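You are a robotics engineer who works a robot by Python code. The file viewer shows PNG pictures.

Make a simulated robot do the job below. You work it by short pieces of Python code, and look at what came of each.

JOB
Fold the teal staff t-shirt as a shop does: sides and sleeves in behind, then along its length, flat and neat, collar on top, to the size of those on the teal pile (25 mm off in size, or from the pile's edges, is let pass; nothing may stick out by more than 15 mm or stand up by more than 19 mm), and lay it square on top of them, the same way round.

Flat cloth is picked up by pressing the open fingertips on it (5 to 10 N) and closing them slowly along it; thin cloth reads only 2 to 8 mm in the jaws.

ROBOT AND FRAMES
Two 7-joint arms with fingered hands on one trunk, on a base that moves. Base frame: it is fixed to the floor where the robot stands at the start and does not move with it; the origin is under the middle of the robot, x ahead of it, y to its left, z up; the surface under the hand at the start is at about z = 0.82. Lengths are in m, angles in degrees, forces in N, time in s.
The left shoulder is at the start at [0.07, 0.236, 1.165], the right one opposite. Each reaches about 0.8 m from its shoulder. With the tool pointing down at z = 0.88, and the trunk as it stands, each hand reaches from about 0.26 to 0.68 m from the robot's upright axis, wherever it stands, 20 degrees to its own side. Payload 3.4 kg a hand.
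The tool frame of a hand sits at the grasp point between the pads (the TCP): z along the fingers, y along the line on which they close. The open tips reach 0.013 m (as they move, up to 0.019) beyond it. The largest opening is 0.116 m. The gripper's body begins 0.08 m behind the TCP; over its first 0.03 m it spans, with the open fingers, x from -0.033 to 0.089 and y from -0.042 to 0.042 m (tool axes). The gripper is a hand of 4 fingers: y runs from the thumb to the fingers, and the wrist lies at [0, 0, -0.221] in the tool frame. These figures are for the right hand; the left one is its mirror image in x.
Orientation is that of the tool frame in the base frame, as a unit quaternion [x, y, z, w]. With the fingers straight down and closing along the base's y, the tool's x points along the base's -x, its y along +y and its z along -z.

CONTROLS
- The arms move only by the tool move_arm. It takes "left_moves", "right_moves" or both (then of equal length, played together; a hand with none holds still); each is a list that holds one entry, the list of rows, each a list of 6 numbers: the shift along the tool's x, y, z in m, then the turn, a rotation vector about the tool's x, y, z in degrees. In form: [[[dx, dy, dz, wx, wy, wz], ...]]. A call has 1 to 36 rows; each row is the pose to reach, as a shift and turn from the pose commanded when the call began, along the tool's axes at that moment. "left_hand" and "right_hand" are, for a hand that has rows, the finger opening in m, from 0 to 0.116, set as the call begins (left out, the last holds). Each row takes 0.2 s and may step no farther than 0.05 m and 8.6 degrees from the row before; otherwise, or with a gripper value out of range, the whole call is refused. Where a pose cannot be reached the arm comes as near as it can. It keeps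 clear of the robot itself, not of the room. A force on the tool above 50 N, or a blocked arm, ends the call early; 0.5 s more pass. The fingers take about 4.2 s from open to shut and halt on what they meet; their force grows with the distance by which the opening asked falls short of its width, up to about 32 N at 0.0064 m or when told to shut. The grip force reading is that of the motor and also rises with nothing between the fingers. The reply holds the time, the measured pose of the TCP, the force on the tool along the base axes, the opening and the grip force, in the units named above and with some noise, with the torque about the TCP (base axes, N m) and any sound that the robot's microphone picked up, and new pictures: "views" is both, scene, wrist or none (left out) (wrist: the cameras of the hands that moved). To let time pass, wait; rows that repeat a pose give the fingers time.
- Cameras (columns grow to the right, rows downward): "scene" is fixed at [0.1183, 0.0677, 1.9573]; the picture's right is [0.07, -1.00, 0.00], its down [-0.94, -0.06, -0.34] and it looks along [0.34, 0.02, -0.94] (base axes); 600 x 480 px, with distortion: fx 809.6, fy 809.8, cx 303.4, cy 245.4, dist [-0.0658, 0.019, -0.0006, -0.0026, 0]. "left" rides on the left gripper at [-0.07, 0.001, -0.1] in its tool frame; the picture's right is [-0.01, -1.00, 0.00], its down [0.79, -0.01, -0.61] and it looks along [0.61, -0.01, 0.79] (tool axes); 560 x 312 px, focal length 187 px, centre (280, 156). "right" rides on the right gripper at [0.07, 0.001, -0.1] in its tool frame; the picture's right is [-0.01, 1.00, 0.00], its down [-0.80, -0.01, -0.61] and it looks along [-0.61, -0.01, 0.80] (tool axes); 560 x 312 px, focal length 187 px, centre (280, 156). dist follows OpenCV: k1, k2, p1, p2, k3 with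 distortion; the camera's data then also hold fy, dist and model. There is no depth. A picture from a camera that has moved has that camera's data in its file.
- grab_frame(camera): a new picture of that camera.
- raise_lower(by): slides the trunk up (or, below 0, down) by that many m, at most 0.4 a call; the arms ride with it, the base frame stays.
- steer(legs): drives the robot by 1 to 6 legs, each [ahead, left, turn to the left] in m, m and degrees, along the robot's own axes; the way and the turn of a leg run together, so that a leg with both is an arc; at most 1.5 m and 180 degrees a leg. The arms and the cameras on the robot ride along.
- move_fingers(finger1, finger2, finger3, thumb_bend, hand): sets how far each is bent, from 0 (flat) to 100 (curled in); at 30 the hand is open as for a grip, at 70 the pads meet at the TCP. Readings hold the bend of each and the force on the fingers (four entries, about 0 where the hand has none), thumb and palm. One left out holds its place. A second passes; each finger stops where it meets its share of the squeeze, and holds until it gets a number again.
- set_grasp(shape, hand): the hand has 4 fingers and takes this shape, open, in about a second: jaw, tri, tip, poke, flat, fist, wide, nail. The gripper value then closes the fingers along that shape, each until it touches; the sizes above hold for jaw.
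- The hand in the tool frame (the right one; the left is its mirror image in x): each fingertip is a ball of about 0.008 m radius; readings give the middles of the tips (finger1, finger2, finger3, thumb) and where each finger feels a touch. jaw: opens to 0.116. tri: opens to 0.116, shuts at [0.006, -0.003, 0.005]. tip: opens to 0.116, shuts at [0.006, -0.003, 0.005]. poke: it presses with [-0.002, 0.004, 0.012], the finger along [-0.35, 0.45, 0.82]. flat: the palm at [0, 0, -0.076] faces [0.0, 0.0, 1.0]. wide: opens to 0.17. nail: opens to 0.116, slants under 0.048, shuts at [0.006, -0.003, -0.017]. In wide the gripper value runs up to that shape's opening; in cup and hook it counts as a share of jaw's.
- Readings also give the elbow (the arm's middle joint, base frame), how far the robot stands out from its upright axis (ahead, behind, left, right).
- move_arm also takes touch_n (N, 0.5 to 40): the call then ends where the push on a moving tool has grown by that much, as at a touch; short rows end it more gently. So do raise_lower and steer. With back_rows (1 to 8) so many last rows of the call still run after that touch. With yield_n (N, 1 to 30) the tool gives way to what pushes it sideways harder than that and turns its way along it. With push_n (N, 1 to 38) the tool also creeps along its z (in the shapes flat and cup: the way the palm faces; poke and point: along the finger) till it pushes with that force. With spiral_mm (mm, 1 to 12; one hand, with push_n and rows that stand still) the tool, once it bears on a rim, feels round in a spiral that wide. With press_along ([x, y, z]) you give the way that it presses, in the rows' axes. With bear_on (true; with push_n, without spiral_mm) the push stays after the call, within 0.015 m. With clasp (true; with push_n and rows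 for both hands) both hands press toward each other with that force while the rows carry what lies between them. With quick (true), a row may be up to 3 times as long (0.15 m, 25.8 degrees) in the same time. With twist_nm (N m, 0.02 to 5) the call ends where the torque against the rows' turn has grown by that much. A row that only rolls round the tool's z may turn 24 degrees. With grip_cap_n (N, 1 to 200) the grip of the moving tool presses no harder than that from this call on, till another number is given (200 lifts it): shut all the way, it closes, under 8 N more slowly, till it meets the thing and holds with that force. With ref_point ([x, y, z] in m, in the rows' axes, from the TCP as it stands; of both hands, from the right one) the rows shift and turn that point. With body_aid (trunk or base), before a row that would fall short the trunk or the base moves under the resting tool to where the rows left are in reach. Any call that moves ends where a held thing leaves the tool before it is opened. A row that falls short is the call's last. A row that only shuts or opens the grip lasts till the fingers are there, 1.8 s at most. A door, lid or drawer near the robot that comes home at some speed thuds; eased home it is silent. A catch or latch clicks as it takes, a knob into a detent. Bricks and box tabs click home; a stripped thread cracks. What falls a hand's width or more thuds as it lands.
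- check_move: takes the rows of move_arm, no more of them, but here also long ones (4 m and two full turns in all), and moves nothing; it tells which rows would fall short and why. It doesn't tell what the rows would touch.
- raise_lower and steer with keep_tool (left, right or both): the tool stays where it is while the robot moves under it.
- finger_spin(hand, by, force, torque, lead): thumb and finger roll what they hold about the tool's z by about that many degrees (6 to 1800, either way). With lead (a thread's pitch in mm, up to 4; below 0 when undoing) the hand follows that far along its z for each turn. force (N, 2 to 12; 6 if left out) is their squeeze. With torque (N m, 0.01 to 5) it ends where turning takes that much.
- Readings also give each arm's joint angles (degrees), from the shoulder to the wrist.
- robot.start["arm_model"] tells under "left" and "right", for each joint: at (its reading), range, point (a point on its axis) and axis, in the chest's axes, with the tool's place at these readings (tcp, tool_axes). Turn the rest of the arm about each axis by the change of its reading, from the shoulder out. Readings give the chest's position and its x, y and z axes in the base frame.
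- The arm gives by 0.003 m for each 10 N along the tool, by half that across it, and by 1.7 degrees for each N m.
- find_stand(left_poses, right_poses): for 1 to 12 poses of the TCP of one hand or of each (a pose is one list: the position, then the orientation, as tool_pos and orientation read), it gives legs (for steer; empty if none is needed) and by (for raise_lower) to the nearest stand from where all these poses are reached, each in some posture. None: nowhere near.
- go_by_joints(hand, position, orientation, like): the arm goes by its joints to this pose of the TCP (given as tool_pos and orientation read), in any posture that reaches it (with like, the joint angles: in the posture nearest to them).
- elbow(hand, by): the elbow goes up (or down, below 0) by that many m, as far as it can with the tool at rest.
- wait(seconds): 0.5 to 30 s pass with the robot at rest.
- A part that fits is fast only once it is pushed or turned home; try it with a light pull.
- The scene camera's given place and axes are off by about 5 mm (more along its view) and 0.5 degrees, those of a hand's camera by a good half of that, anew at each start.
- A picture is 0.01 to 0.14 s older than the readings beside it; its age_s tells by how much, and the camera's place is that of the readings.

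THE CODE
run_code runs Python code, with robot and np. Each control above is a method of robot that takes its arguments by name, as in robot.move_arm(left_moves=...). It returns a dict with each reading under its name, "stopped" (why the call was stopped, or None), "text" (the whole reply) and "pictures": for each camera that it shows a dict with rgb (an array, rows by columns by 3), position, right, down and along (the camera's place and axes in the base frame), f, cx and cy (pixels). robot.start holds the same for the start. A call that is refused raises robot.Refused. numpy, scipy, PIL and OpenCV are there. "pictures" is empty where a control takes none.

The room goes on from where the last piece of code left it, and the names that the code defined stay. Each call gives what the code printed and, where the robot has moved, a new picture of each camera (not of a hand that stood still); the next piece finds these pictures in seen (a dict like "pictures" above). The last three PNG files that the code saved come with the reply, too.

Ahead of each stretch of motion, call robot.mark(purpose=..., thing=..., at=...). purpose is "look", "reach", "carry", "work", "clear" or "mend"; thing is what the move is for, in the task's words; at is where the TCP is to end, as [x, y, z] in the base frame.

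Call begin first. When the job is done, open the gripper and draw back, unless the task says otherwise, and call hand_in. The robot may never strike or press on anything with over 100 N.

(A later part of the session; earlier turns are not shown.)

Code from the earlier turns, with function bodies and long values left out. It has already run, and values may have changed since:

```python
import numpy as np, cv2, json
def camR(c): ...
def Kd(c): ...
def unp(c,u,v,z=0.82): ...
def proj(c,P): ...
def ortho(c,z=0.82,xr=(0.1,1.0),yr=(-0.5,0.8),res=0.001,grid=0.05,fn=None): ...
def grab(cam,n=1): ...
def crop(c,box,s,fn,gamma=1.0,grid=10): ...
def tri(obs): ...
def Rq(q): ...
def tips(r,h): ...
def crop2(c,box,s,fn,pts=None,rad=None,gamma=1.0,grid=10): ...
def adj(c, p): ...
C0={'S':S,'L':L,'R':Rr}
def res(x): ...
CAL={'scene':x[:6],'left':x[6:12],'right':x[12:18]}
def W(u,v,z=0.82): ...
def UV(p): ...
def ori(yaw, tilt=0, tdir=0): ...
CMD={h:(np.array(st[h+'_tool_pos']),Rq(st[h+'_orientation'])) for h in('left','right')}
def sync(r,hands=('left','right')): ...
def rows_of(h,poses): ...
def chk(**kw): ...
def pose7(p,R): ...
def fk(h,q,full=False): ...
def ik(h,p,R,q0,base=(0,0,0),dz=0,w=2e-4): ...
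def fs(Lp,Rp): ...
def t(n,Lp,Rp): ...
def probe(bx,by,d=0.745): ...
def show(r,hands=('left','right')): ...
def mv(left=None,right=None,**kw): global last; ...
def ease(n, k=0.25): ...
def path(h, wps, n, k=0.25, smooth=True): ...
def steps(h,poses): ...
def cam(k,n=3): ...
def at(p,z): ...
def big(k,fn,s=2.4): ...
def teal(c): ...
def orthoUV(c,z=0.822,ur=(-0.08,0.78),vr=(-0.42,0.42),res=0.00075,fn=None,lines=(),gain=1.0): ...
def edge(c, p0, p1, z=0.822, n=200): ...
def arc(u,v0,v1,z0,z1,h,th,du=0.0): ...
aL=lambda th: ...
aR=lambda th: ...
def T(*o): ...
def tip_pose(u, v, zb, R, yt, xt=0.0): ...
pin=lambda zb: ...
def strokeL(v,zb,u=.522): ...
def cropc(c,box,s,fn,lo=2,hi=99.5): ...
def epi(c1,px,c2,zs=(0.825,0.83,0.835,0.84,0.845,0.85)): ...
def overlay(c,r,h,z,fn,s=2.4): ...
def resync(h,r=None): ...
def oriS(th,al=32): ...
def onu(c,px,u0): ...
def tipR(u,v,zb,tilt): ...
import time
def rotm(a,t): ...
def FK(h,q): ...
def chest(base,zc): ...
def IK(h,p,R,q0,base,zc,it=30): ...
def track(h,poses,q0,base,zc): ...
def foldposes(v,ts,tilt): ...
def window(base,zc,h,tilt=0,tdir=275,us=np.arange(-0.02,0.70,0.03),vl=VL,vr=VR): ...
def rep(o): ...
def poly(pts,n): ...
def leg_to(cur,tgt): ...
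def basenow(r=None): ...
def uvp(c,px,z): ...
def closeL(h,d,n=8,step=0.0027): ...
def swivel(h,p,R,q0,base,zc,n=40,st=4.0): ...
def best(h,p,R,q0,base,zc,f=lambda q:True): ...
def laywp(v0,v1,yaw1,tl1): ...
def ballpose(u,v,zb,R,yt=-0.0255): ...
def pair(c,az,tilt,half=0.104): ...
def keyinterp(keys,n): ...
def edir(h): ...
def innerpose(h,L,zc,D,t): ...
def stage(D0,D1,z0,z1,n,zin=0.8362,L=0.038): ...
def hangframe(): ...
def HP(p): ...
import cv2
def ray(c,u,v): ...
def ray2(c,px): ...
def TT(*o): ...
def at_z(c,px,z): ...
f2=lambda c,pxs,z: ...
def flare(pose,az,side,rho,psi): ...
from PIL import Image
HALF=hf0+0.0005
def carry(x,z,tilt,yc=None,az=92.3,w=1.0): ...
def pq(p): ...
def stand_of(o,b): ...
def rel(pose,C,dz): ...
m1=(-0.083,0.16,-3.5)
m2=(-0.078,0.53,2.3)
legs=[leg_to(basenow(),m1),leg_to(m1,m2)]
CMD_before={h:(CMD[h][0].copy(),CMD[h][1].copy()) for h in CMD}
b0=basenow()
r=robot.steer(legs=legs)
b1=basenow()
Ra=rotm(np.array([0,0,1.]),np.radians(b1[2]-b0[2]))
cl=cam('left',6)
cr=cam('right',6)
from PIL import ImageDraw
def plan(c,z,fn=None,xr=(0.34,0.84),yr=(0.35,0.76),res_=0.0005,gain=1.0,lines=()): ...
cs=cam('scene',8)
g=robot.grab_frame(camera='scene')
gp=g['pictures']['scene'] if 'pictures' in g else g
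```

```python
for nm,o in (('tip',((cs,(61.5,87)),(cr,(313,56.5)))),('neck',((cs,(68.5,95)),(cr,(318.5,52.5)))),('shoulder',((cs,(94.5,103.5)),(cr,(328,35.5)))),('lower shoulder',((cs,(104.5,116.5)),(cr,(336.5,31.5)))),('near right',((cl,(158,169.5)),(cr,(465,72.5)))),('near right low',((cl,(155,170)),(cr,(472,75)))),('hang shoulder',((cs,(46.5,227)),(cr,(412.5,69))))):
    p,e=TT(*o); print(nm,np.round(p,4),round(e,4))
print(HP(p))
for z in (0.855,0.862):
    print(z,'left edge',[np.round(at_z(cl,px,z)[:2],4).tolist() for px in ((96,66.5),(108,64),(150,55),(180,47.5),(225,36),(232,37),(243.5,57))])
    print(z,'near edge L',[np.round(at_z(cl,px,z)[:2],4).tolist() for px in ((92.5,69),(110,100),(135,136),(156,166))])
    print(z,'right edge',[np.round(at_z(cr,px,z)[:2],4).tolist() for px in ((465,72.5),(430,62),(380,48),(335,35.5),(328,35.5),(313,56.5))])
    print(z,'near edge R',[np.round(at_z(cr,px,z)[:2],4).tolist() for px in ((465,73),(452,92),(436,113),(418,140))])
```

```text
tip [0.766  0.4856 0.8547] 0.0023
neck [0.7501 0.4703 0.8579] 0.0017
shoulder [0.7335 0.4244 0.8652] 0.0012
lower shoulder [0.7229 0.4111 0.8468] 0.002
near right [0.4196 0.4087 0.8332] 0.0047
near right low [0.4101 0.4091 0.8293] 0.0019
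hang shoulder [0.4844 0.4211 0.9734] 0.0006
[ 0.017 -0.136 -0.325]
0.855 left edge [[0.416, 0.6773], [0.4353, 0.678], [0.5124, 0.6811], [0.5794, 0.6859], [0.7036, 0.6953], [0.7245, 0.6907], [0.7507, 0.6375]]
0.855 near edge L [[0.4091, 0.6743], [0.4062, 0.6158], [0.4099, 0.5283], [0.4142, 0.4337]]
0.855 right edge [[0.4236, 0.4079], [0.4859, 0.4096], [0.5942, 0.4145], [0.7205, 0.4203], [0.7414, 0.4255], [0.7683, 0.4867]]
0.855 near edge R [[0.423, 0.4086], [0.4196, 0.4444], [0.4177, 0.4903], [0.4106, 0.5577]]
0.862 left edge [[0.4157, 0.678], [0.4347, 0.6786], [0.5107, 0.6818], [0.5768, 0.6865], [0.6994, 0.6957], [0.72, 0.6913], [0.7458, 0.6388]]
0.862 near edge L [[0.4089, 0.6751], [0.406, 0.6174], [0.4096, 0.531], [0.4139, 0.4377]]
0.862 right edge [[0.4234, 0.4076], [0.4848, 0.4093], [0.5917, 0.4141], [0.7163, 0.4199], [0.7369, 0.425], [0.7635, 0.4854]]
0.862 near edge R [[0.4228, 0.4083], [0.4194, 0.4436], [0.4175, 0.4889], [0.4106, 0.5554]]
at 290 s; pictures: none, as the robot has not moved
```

```python
def ycl(x): return 0.5445+(x-0.41)*0.040
def carry(x,z,tilt,dy=0.0,az=92.3,w=1.0):
    l,rr=pair((x,ycl(x)+dy,z),az,tilt,HALF)
    return flare(l,az,'left',4*w,6*w),flare(rr,az,'right',8*w,8*w)
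cC=(CMD['left'][0]+CMD['right'][0])/2; dy0=cC[1]-ycl(cC[0]); print(cC,dy0)
e_=ease(18,0.35); PP=[carry(cC[0]+(0.772-cC[0])*t,1.30+0.005*t,45+41*t,dy0*(1-t)) for t in e_]
PL=[p[0] for p in PP]; PR=[p[1] for p in PP]; print(steps('left',PL),steps('right',PR))
c_=chk(left=PL,right=PR)
if 'every row is in reach' in c_['text']:
    robot.mark(purpose='carry',thing='folded teal t-shirt onto the teal pile',at=list(map(float,carry(0.425,0.885,50)[1][0])))
    r=mv(PL,PR); show(r)
    z0=r['chest position'][2]
    r=robot.raise_lower(by=-0.115); last=r; dz=r['chest position'][2]-z0; print(dz)
    for h in CMD: CMD[h]=(CMD[h][0]+[0,0,-0.115],CMD[h][1])
    show(r)
    time.sleep(0.8)
    cs=cam('scene',4); cl=cam('left',4); cr=cam('right',4)
    cropc(cs,(0,0,200,200),5,'s0.png'); big('left','l0.png'); big('right','r0.png')
```

```text
[0.46138107 0.55196155 1.3       ] 0.005406307496417351
(np.float64(0.027), np.float64(3.5)) (np.float64(0.027), np.float64(3.5))
every row is in reach
left fingertips at the last pose, as now bent (base frame): [[0.768, 0.688, 1.297], [0.767, 0.65, 1.295], [0.769, 0.649, 1.312], [0.77, 0.686, 1.314]]
right fingertips at the last pose, as now bent (base frame): [[0.781, 0.449, 1.3], [0.774, 0.485, 1.294], [0.776, 0.488, 1.312], [0.783, 0.45, 1.317]]
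t 293.9 stopped: None base [-0.0762, 0.53, 2.3] chest [-0.0707, 0.5309, 1.2448]
  left [0.77   0.6694 1.3036] uv [0.993 0.271] dcmd mm [ 2.1  8.4 -1.4] deg [-0.2  0.   0.6] F [-2.1, -3.1, 5.0] gap 0.0119 grip 32.2 ff [0.1, 0.0, 0.0, 0.0, 0.0, 0.0] q [99.6, 5.1, -96.0, 31.2, -147.1, 22.9, 62.3]
  right [0.779  0.4691 1.3054] uv [0.793 0.263] dcmd mm [ 2.9 12.1  0.4] deg [-0.2 -0.1  0.8] F [-1.7, 4.5, 1.0] gap 0.0127 grip 32.0 ff [0.0, 0.1, 0.1, 0.0, 0.0, 0.1] q [100.7, 3.5, -100.4, 28.0, -138.3, 18.1, 53.4]
-0.1137999999999999
t 296.3 stopped: None base [-0.0762, 0.53, 2.3] chest [-0.0715, 0.5307, 1.131]
  left [0.7691 0.6694 1.1893] uv [0.993 0.27 ] dcmd mm [ 1.2  8.4 -0.7] deg [-0.2  0.   0.6] F [-2.0, -3.9, 4.8] gap 0.0119 grip 31.9 ff [0.1, 0.0, 0.0, 0.1, 0.1, 0.0] q [100.1, 5.2, -98.0, 31.5, -146.5, 22.6, 63.7]
  right [0.7781 0.4688 1.1914] uv [0.793 0.262] dcmd mm [ 2.  11.8  1.4] deg [-0.2 -0.1  0.8] F [-1.4, 4.0, 0.8] gap 0.0127 grip 32.3 ff [0.0, 0.0, 0.0, 0.0, 0.0, 0.1] q [101.4, 3.4, -103.3, 28.2, -137.4, 17.8, 55.4]
at 297 s; pictures: scene, right, left, s0.png, l0.png, r0.png
```

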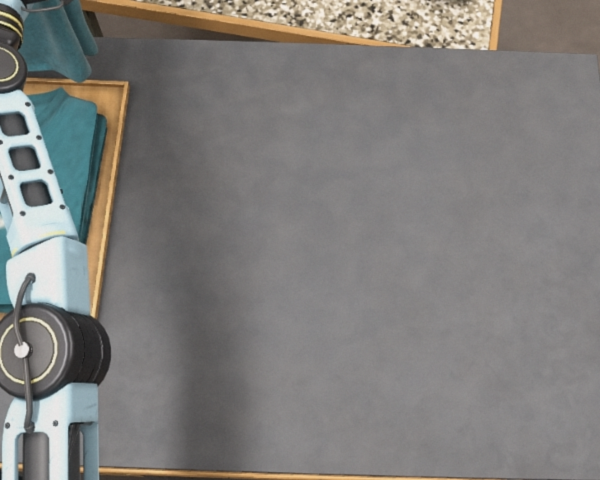

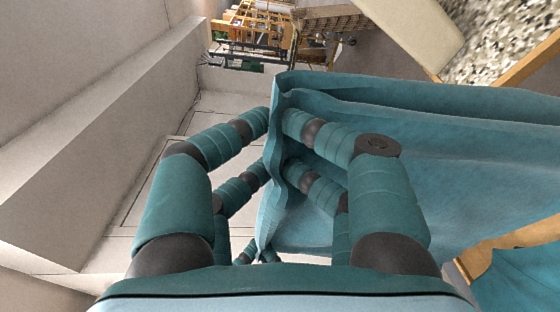

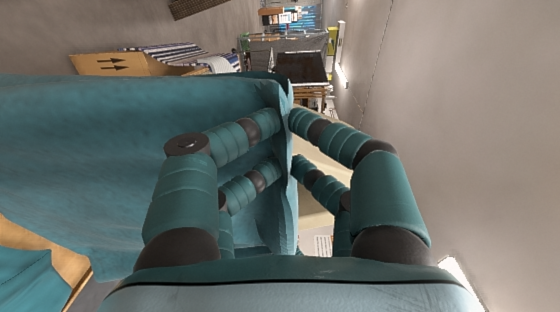

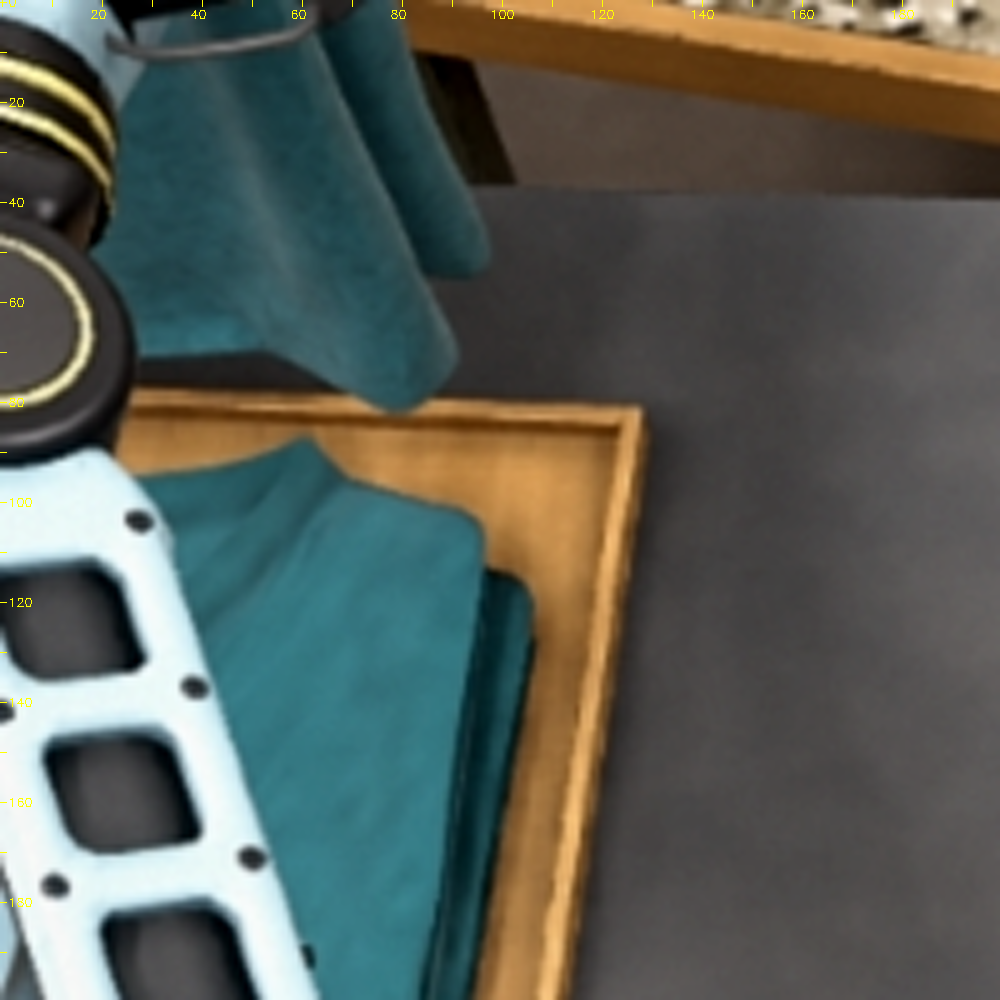

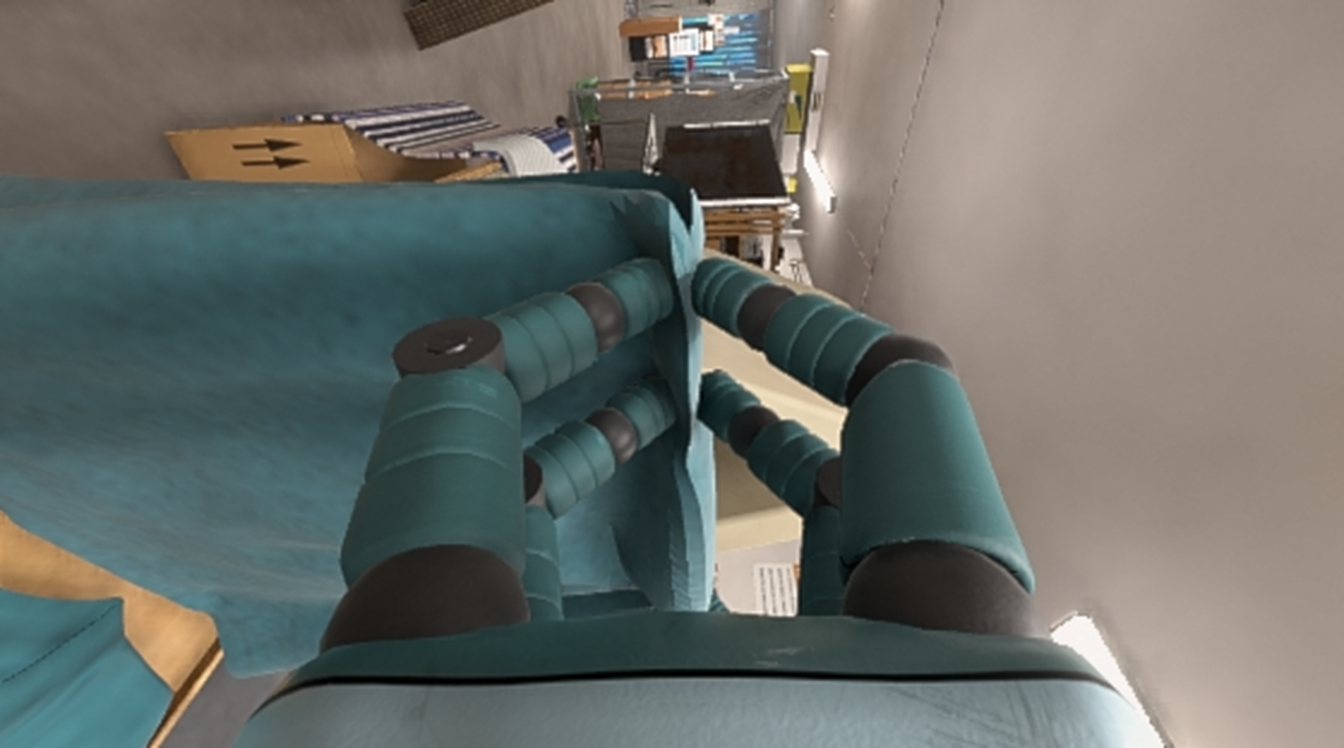

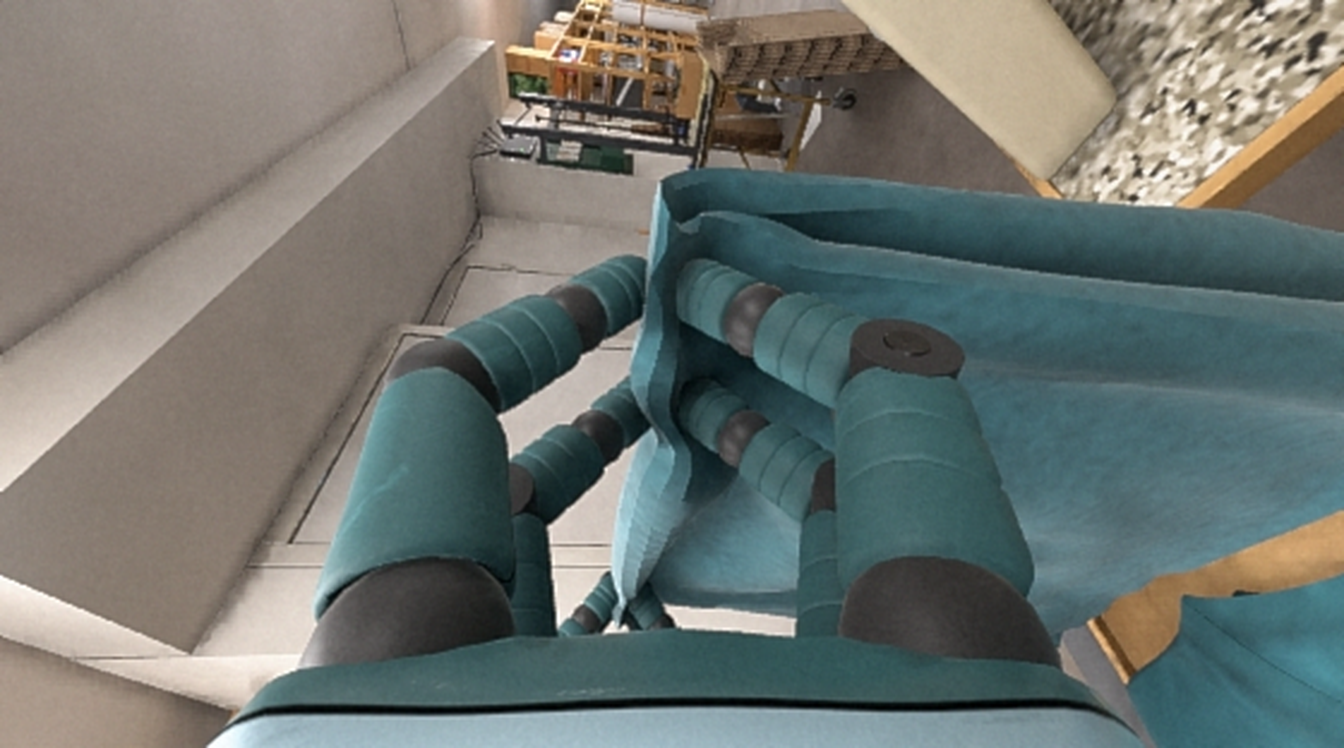

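```python
hc,hf,hl=hangframe()
print('bulge',np.round(at_z(cs,(80,82),hc[2]-0.288),3),'hem mid',np.round(at_z(cs,(40,70),hc[2]-0.288),3),'shoulder',np.round(at_z(cs,(97,52),hc[2]-0.318),3))
sync(last,('left','right'))
for h in CMD: CMD[h]=(CMD[h][0]+[0,0,0.0008],CMD[h][1])
cC=(CMD['left'][0]+CMD['right'][0])/2; HALF=np.linalg.norm(CMD['left'][0]-CMD['right'][0])/2-0.0004; dy0=cC[1]-ycl(cC[0]); print(cC,HALF,dy0)
K=np.array([(cC[0],cC[2],86,dy0),(0.760,1.155,84,0.001),(0.70,1.097,79,0),(0.58,0.997,68,0),(0.445,0.893,56,0)])
from scipy.interpolate import PchipInterpolator
d_=np.r_[0,np.cumsum(np.linalg.norm(np.diff(K[:,:2],axis=0),axis=1))]; S=PchipInterpolator(d_,K)(ease(32,0.2)*d_[-1])
PP=[carry(s[0],s[1],s[2],s[3],w=1-0.7*np.clip((0.65-s[0])/0.2,0,1)) for s in S]
PL=[p[0] for p in PP]; PR=[p[1] for p in PP]; print(steps('left',PL),steps('right',PR))
c_=chk(left=PL,right=PR)
if 'every row is in reach' in c_['text']:
    r=mv(PL,PR); show(r)
    cs=cam('scene',4); cl=cam('left',4); cr=cam('right',4)
    cropc(cs,(0,50,170,340),4,'s0.png'); big('left','l0.png'); big('right','r0.png')
```

```text
bulge [0.746 0.44  0.902] hem mid [0.763 0.504 0.902] shoulder [0.82  0.433 0.872]
[0.7736  0.5691  1.19115] 0.10000638674905099 0.010055999999999954
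(np.float64(0.018), np.float64(1.3)) (np.float64(0.018), np.float64(1.4))
every row is in reach
left fingertips at the last pose, as now bent (base frame): [[0.436, 0.665, 0.885], [0.437, 0.627, 0.885], [0.449, 0.627, 0.897], [0.447, 0.664, 0.898]]
right fingertips at the last pose, as now bent (base frame): [[0.446, 0.426, 0.884], [0.443, 0.464, 0.883], [0.454, 0.466, 0.896], [0.458, 0.428, 0.898]]
t 304.0 stopped: None base [-0.0761, 0.53, 2.3] chest [-0.073, 0.5306, 1.1308]
  left [0.4394 0.6462 0.8907] uv [ 0.999 -0.06 ] dcmd mm [-1.6  0.4 -2.3] deg [ 0.  -0.1 -0.2] F [-0.9, -2.4, 4.2] gap 0.0116 grip 32.0 ff [0.0, 0.0, 0.0, 0.0, 0.0, 0.1] q [83.1, 40.0, -106.5, 125.0, -164.3, 79.6, 98.3]
  right [0.4472 0.4462 0.8901] uv [ 0.799 -0.07 ] dcmd mm [-1.8  0.2 -2.9] deg [-0.1 -0.2  0. ] F [0.4, 3.3, 1.1] gap 0.0127 grip 32.1 ff [0.0, 0.0, 0.1, 0.0, 0.0, 0.0] q [85.8, 41.0, -109.4, 125.7, -163.9, 78.7, 98.6]
at 304 s; pictures: scene, right, left, s0.png, l0.png, r0.png
```

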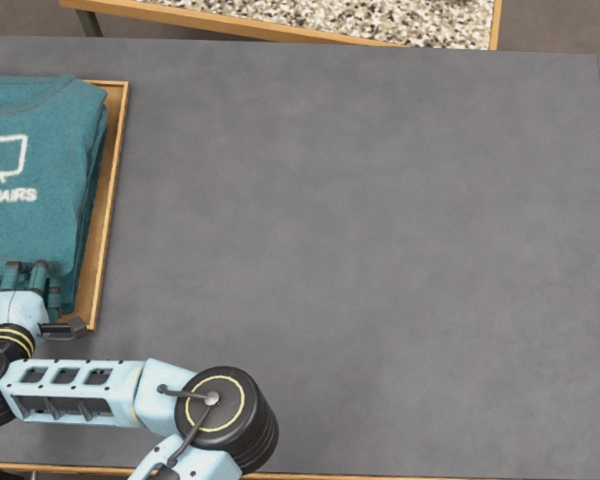

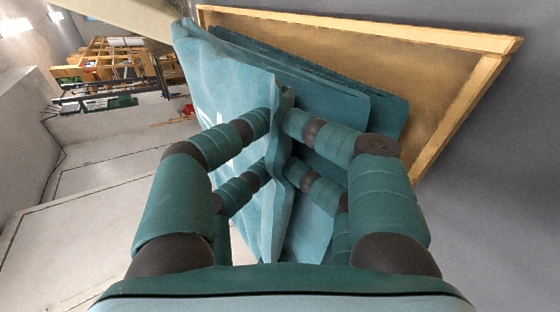

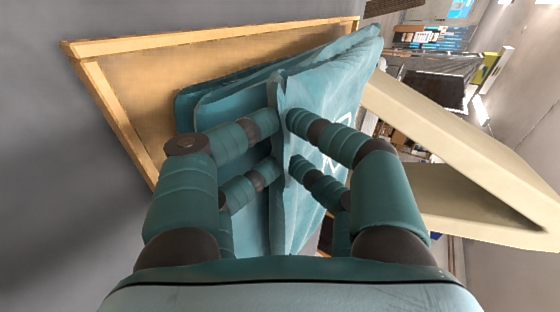

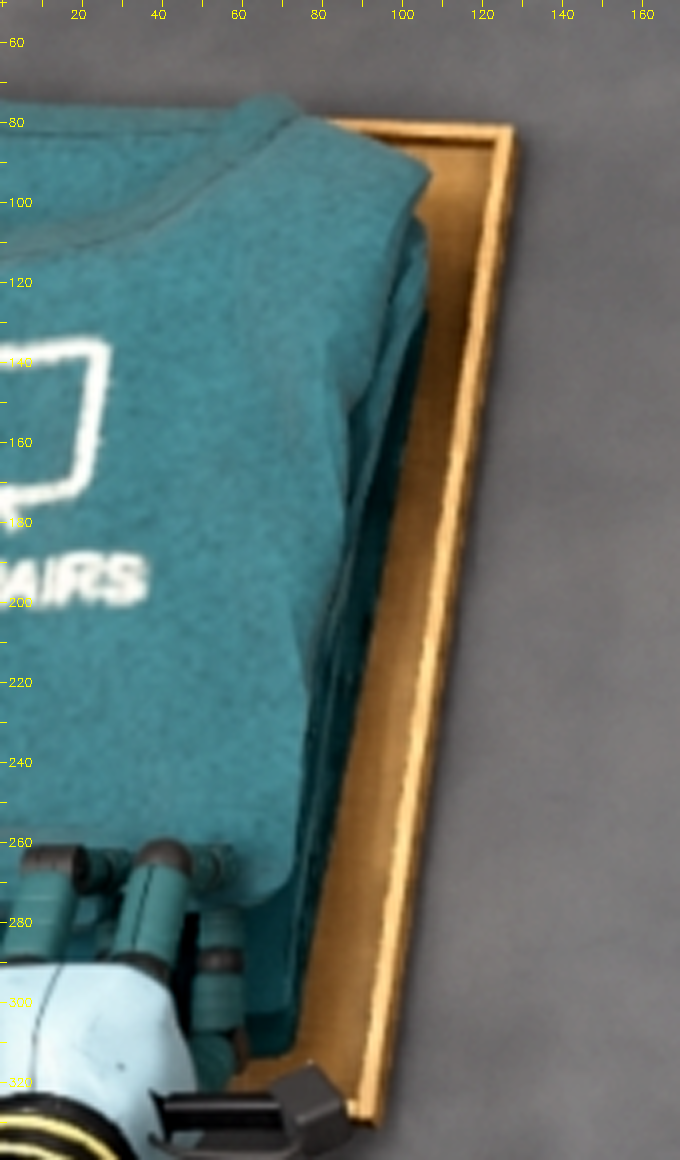

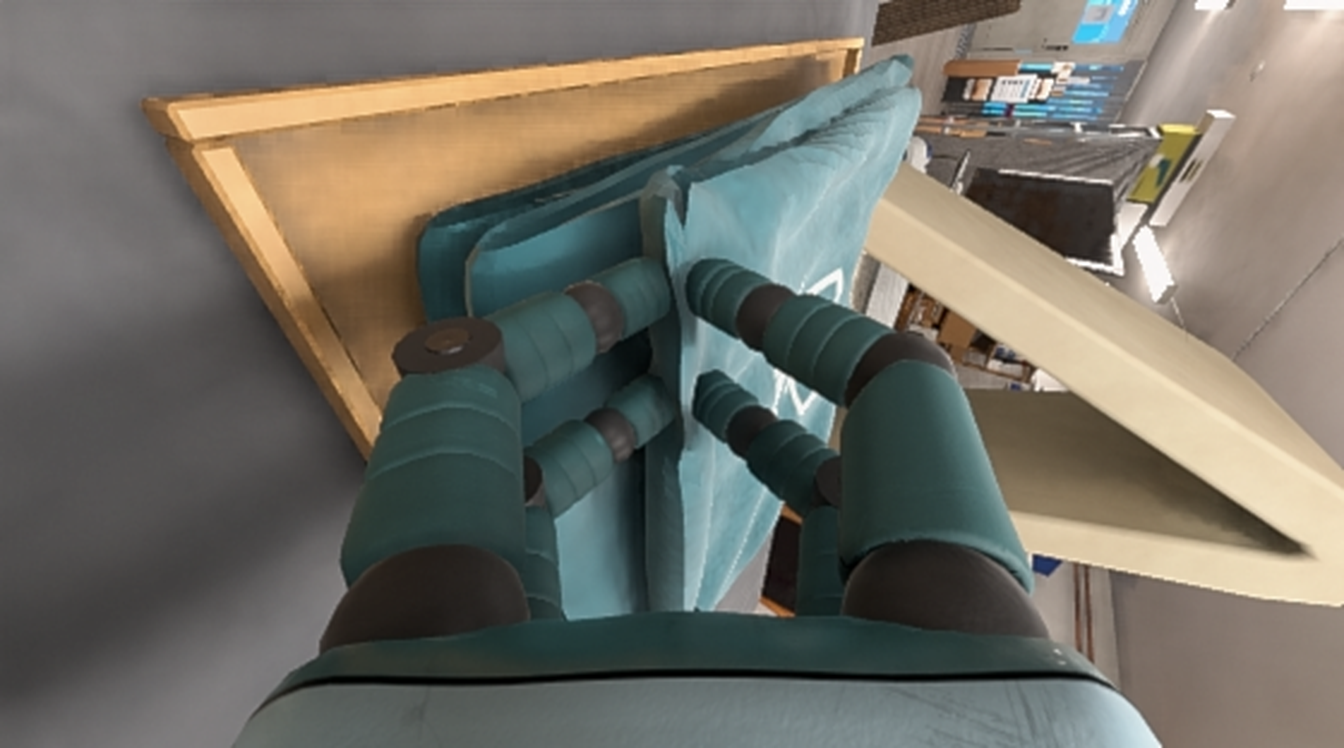

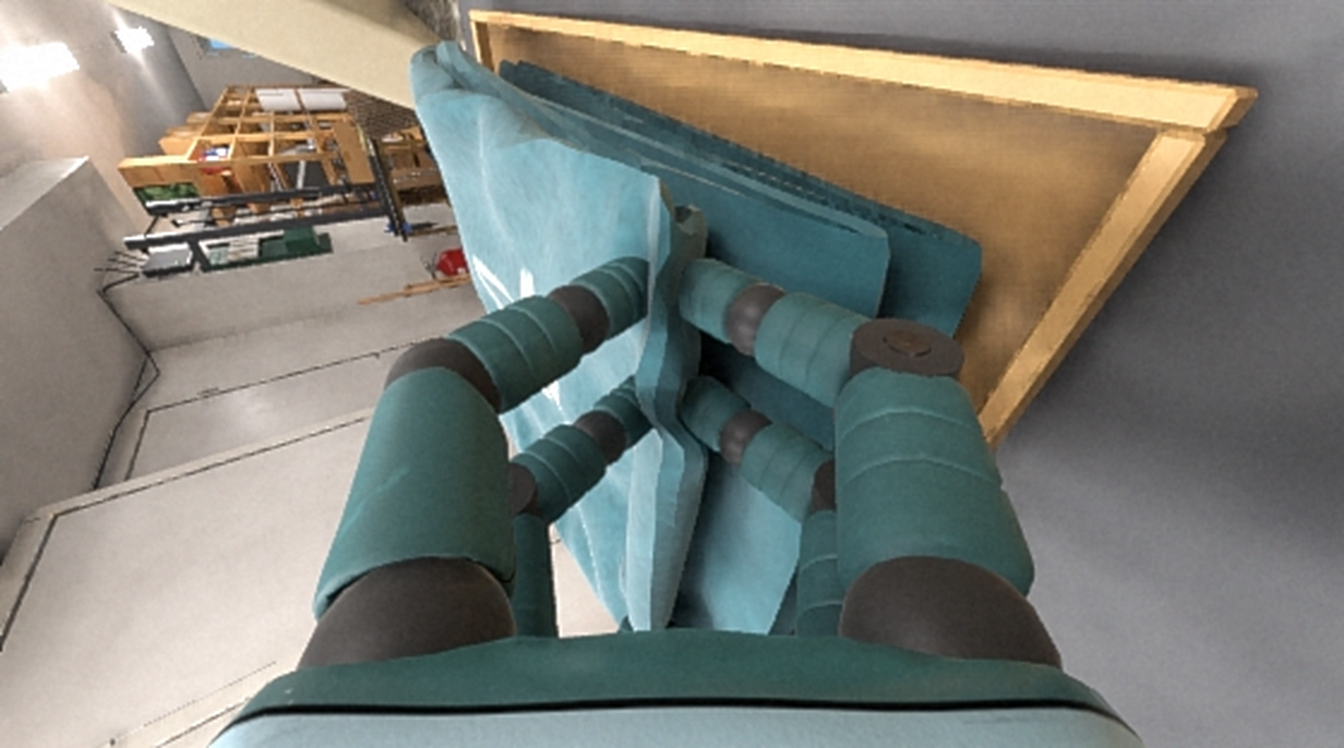

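```python
cs=cam('scene',8); cl=cam('left',6); cr=cam('right',6)
PILE=[(0.420,0.408),(0.72,0.420),(0.737,0.425),(0.748,0.470),(0.764,0.486),(0.745,0.52),(0.74,0.56),(0.738,0.60),(0.748,0.638),(0.732,0.652),(0.722,0.691),(0.70,0.695),(0.416,0.678),(0.408,0.674),(0.420,0.408)]
plan(cs,0.875,'s0.png',lines=[PILE])
cropc(cr,(160,0,310,110),7,'r0.png'); cropc(cl,(255,5,405,115),7,'l0.png')
```

```text
at 304 s; pictures: s0.png, r0.png, l0.png
```

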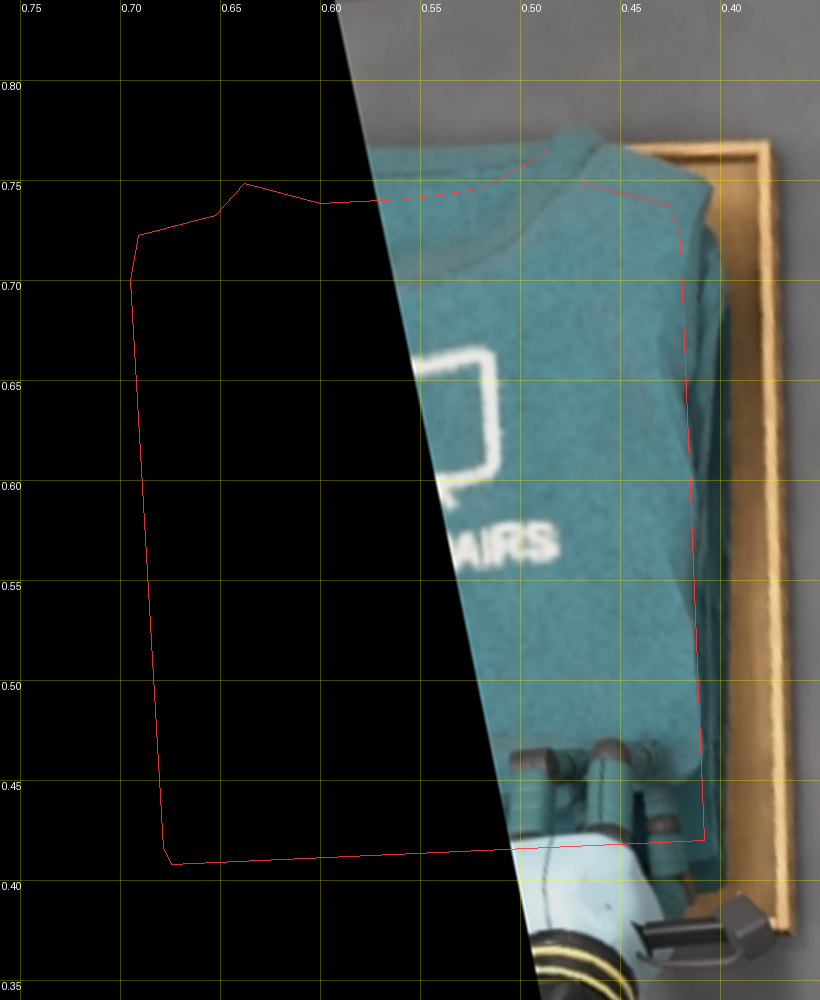

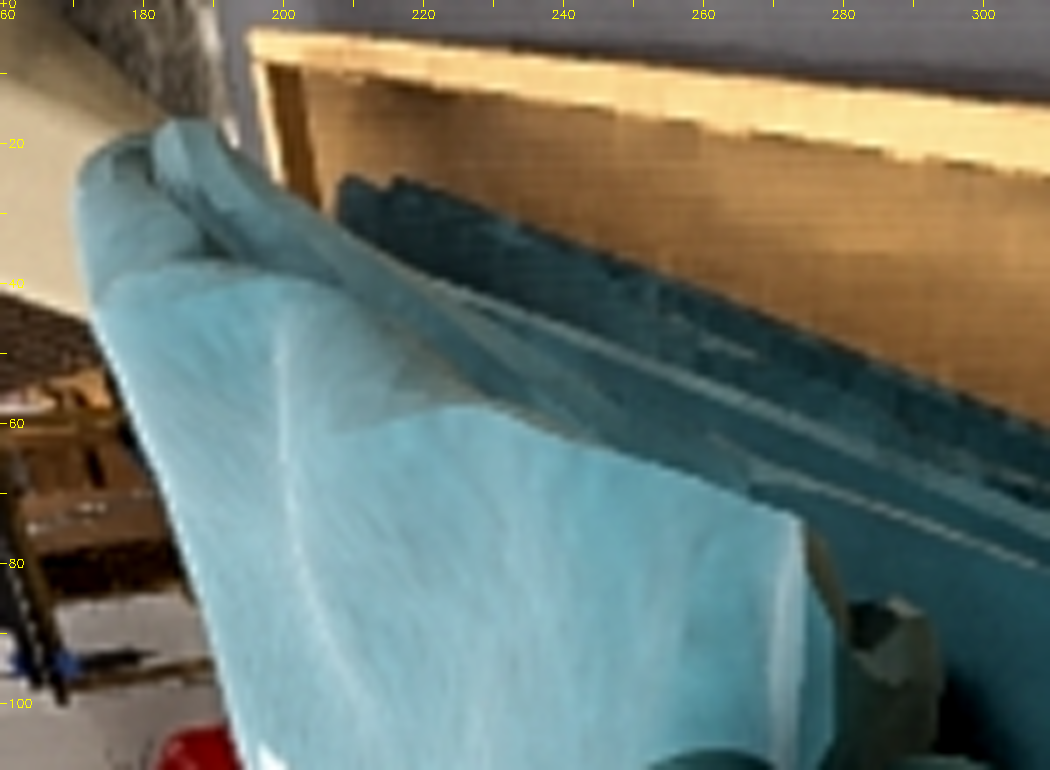

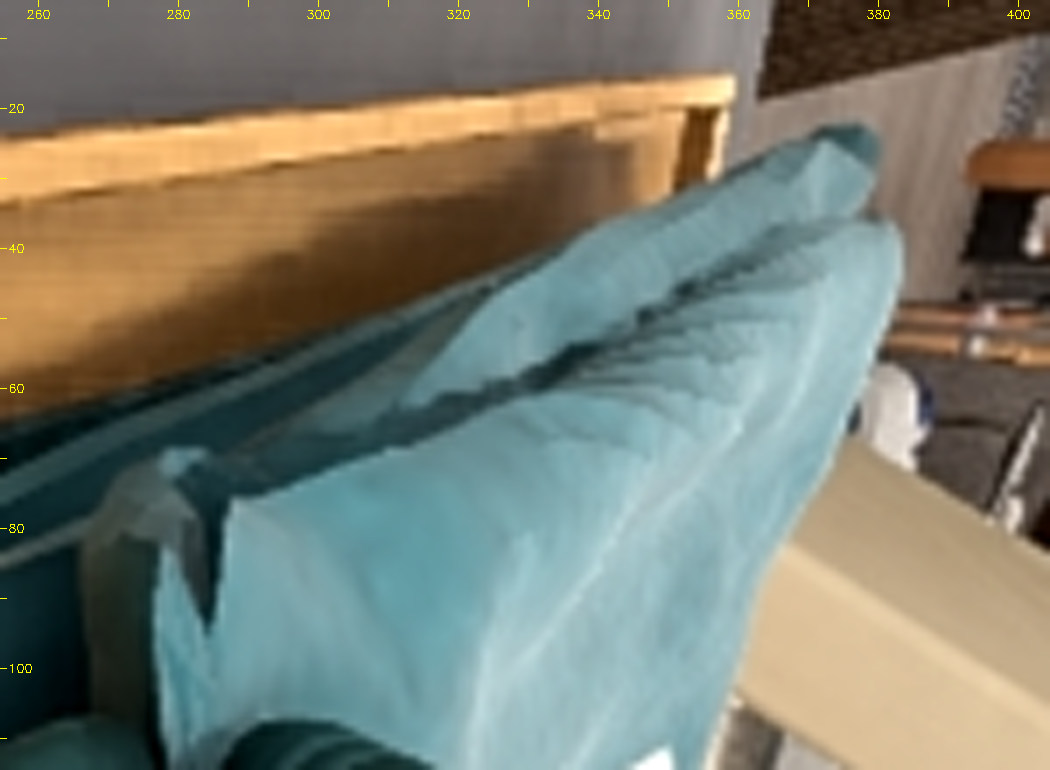

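```python
def at_x(c,px,x_): a,d=ray2(c,px); return np.round(a+d*(x_-a[0])/d[0],4).tolist()
print(cl['position'],cr['position'])
for nm,o in (('shoulder R',((cs,(107,93)),(cr,(178,19)))),('shoulder R2',((cs,(107,93)),(cr,(172,23)))),('hem R',((cs,(106,111)),(cr,(187,17)))),('fold corner',((cs,(72,268)),(cr,(273,74)))),('bump',((cs,(86,178)),(cr,(200,39.5))))):
    p,e=TT(*o); print(nm,np.round(p,4),round(e,4))
for nm,c,px in (('hem L top',cl,(379,24)),('hem L bot',cl,(372,22.5)),('shoulder L',cl,(382,37)),('horizon L',cl,(383,44)),('horizon L',cl,(375,66)),('horizon L',cl,(364,86)),('horizon L',cl,(357,112)),('horizon R',cr,(170.5,27)),('horizon R',cr,(173,43)),('horizon R',cr,(184,70)),('horizon R',cr,(195,108))):
    print(nm,px,[at_x(c,px,x_) for x_ in (0.64,0.70,0.74)])
print('left edge, hem',[np.round(at_z(cl,px,0.866),3).tolist() for px in ((285,70),(300,62),(320,49),(340,36),(355,30))])
print('left edge, top',[np.round(at_z(cl,px,0.878),3).tolist() for px in ((288,76),(310,68),(335,56),(350,47),(368,38))])
print('fold corners',np.round(at_z(cl,(288,76),0.895),3),np.round(at_z(cr,(273,74),0.895),3))
```

```text
[0.35750136 0.71448678 0.94842943] [0.37076508 0.37225655 0.94643667]
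shoulder R [0.7447 0.4044 0.8781] 0.0008
shoulder R2 [0.7396 0.4053 0.8875] 0.0046
hem R [0.7169 0.401  0.8712] 0.001
fold corner [0.4564 0.4031 0.891 ] 0.0011
bump [0.5951 0.4081 0.8894] 0.0001
hem L top (379, 24) [[0.64, 0.7081, 0.8965], [0.7, 0.7068, 0.8854], [0.74, 0.7059, 0.8781]]
hem L bot (372, 22.5) [[0.64, 0.7095, 0.8884], [0.7, 0.7084, 0.8757], [0.74, 0.7077, 0.8672]]
shoulder L (382, 37) [[0.64, 0.6957, 0.9034], [0.7, 0.6917, 0.8938], [0.74, 0.689, 0.8874]]
horizon L (383, 44) [[0.64, 0.6888, 0.9065], [0.7, 0.6833, 0.8976], [0.74, 0.6797, 0.8917]]
horizon L (375, 66) [[0.64, 0.6646, 0.9043], [0.7, 0.654, 0.895], [0.74, 0.6469, 0.8887]]
horizon L (364, 86) [[0.64, 0.6387, 0.8974], [0.7, 0.6226, 0.8865], [0.74, 0.6119, 0.8793]]
horizon L (357, 112) [[0.64, 0.6009, 0.8969], [0.7, 0.5768, 0.8859], [0.74, 0.5607, 0.8786]]
horizon R (170.5, 27) [[0.64, 0.4032, 0.9067], [0.7, 0.4101, 0.8979], [0.74, 0.4147, 0.892]]
horizon R (173, 43) [[0.64, 0.4183, 0.9082], [0.7, 0.4285, 0.8997], [0.74, 0.4353, 0.8941]]
horizon R (184, 70) [[0.64, 0.4475, 0.9035], [0.7, 0.4643, 0.894], [0.74, 0.4755, 0.8876]]
horizon R (195, 108) [[0.64, 0.4989, 0.901], [0.7, 0.5271, 0.8909], [0.74, 0.5459, 0.8842]]
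left edge, hem [[0.487, 0.682, 0.866], [0.511, 0.685, 0.866], [0.549, 0.69, 0.866], [0.601, 0.698, 0.866], [0.657, 0.701, 0.866]]
left edge, top [[0.472, 0.683, 0.878], [0.506, 0.682, 0.878], [0.56, 0.684, 0.878], [0.606, 0.687, 0.878], [0.687, 0.691, 0.878]]
fold corners [0.445 0.69  0.895] [0.45  0.4   0.895]
at 304 s; pictures: none, as the robot has not moved
```

```python
PP=[carry(0.445-0.020*t,0.893-0.009*t,56-8*t,-0.001*t,az=92.3+1.5*t,w=0.3*(1-t)) for t in ease(7)]
PL=[p[0] for p in PP]; PR=[p[1] for p in PP]; print(steps('left',PL),steps('right',PR))
c_=chk(left=PL,right=PR)
if 'every row is in reach' in c_['text']:
    r=mv(PL,PR); show(r)
    cs=cam('scene',6); cl=cam('left',4); cr=cam('right',4)
    plan(cs,0.878,'s0.png',lines=[PILE]); big('left','l0.png'); big('right','r0.png')
```

```text
(np.float64(0.005), np.float64(1.7)) (np.float64(0.004), np.float64(1.6))
every row is in reach
left fingertips at the last pose, as now bent (base frame): [[0.411, 0.663, 0.875], [0.416, 0.625, 0.876], [0.428, 0.626, 0.887], [0.423, 0.662, 0.887]]
right fingertips at the last pose, as now bent (base frame): [[0.427, 0.425, 0.875], [0.425, 0.463, 0.874], [0.437, 0.464, 0.886], [0.44, 0.426, 0.887]]
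t 306.0 stopped: None base [-0.0761, 0.53, 2.3] chest [-0.0731, 0.5305, 1.1309]
  left [0.417  0.6443 0.8821] uv [ 0.999 -0.083] dcmd mm [-1.4  0.4 -1.9] deg [ 0.2 -0.2  0. ] F [0.9, -2.3, 5.6] gap 0.0116 grip 32.2 ff [0.0, 0.1, 0.1, 0.1, 0.0, 0.0] q [82.5, 38.9, -103.1, 126.0, -154.2, 83.5, 98.4]
  right [0.4301 0.4451 0.8827] uv [ 0.799 -0.087] dcmd mm [-1.5  0.8 -1.3] deg [ 0.2 -0.4  0.1] F [2.7, 2.4, 4.3] gap 0.0127 grip 31.7 ff [0.0, 0.0, 0.0, 0.0, 0.1, 0.0] q [86.0, 42.8, -106.4, 127.1, -154.1, 77.2, 96.8]
at 311 s; pictures: scene, right, left, s0.png, l0.png, r0.png
```

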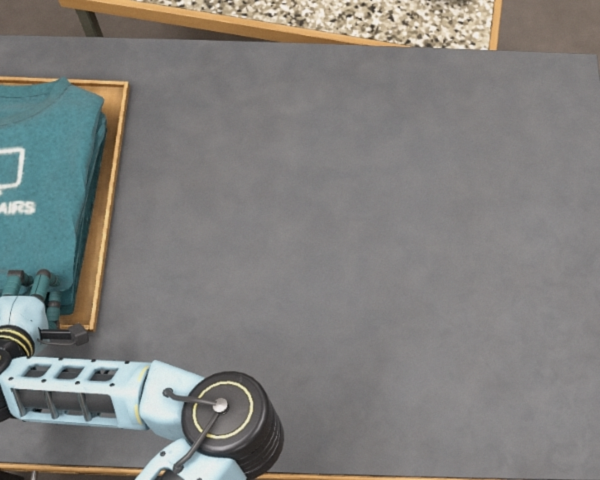

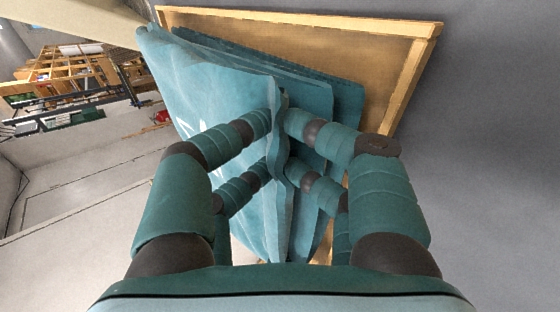

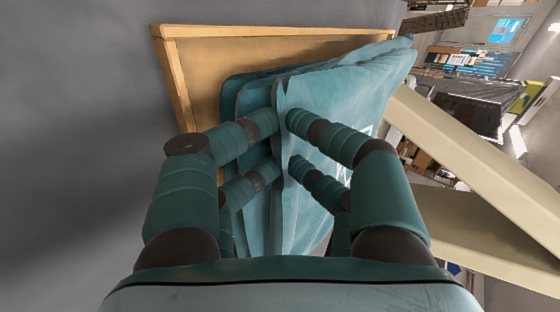

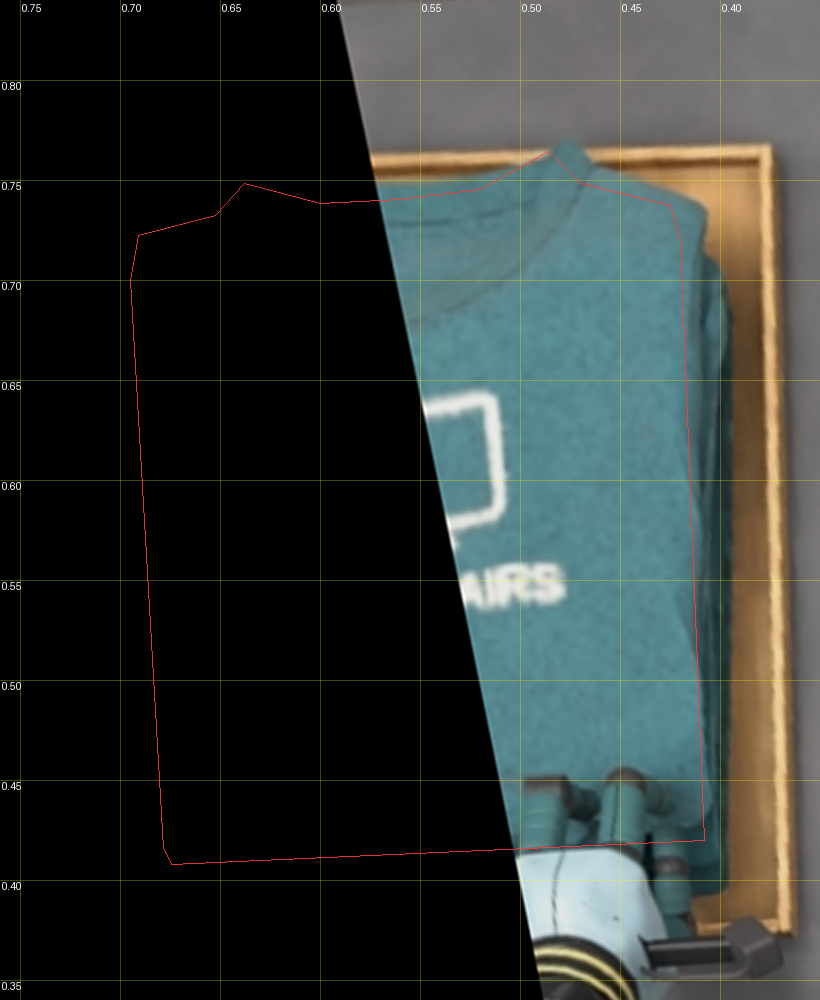

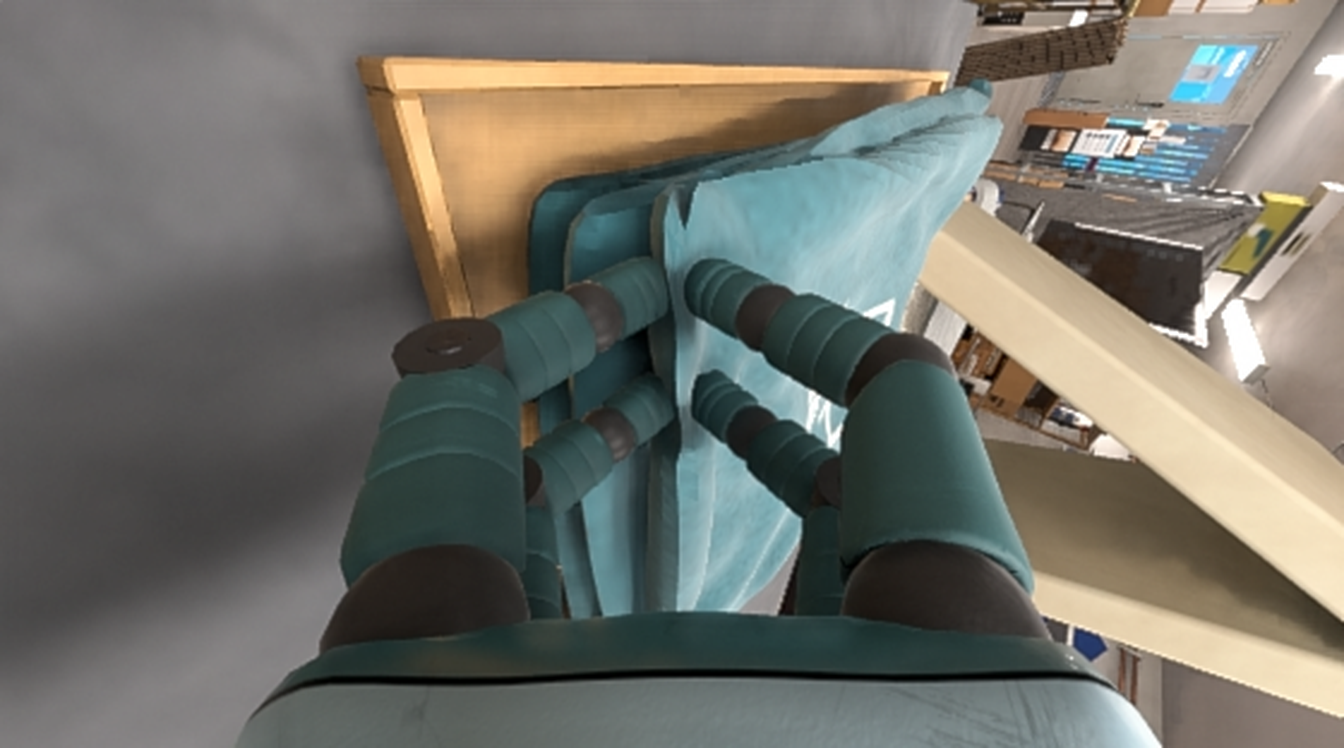

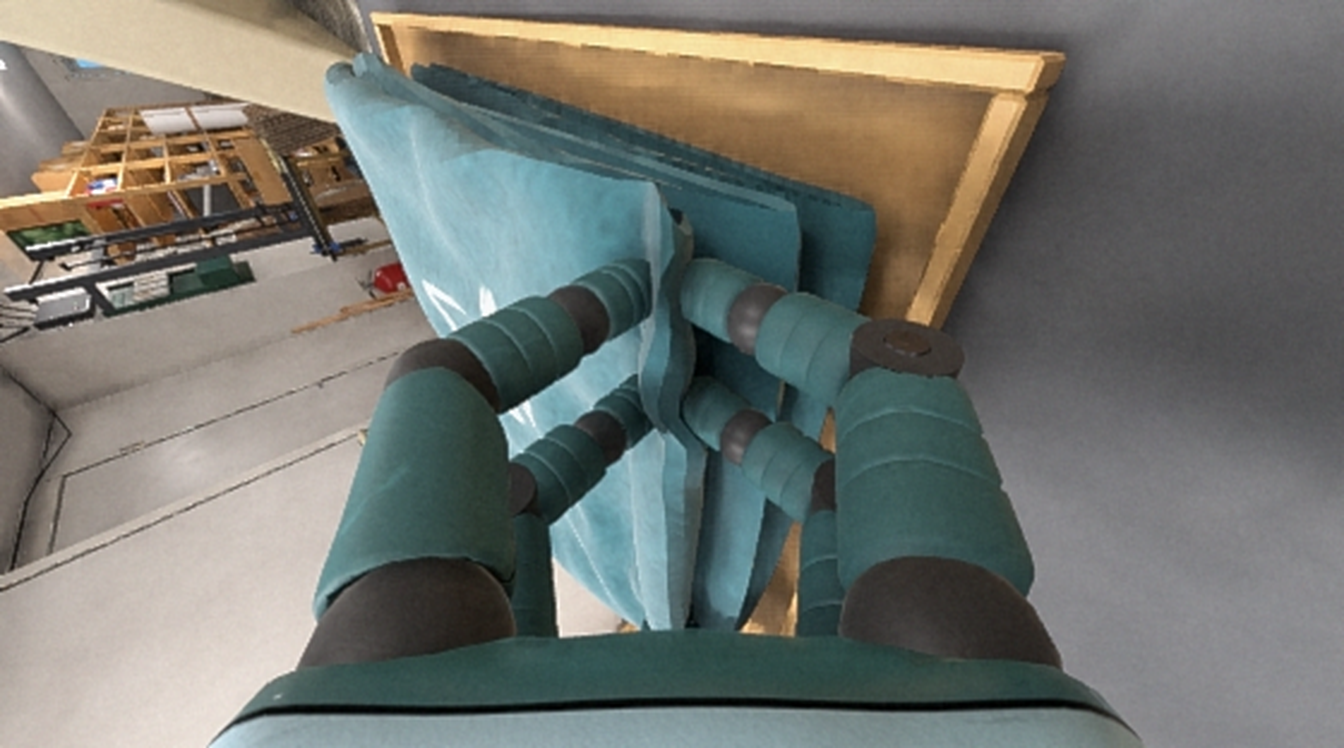

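```python
robot.mark(purpose='clear',thing='folded teal t-shirt on the teal pile',at=[0.39,0.43,1.0])
P={}
for h in ('left','right'):
    p,R=CMD[h]; up=-R[:,1]
    P[h]=[(p+up*d,R) for d in (0.003,0.007,0.009)]
    p1=p+up*0.009; back=np.array([-np.cos(np.radians(3)),-np.sin(np.radians(3)),0])
    P[h]+=[(p1+back*0.036*t+np.array([0,0,0.002*t]),R) for t in (0.08,0.22,0.4,0.6,0.8,1.0)]
c_=chk(left=P['left'],right=P['right'])
r=mv(P['left'],P['right'],left_hand=0.027,right_hand=0.027); show(r)
cs=cam('scene',4); cl=cam('left',4); cr=cam('right',4)
plan(cs,0.878,'s0.png',lines=[PILE]); big('left','l0.png'); big('right','r0.png')
```

```text
every row is in reach
left fingertips at the last pose, as now bent (base frame): [[0.382, 0.661, 0.883], [0.385, 0.623, 0.884], [0.398, 0.624, 0.896], [0.393, 0.661, 0.896]]
right fingertips at the last pose, as now bent (base frame): [[0.398, 0.424, 0.882], [0.395, 0.462, 0.882], [0.407, 0.462, 0.894], [0.41, 0.424, 0.896]]
t 314.1 stopped: None base [-0.0762, 0.53, 2.3] chest [-0.0734, 0.5305, 1.1312]
  left [0.387  0.6428 0.8903] uv [ 1.    -0.113] dcmd mm [-1.4  0.4 -2.4] deg [ 0.1 -0.   0.1] F [-1.2, -1.5, 3.3] gap 0.0265 grip 0.1 ff [0.1, 0.0, 0.1, 0.1, 0.0, 0.1] q [83.0, 39.6, -103.4, 132.1, -154.0, 88.3, 101.0]
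  right [0.4001 0.4429 0.8894] uv [ 0.8   -0.117] dcmd mm [-1.6  0.1 -3.3] deg [ 0.1 -0.   0.2] F [-0.4, 2.5, 0.4] gap 0.0273 grip 0.1 ff [0.0, 0.1, 0.0, 0.1, 0.0, 0.0] q [86.5, 44.1, -106.9, 133.4, -154.2, 81.5, 98.9]
at 314 s; pictures: scene, right, left, s0.png, l0.png, r0.png
```

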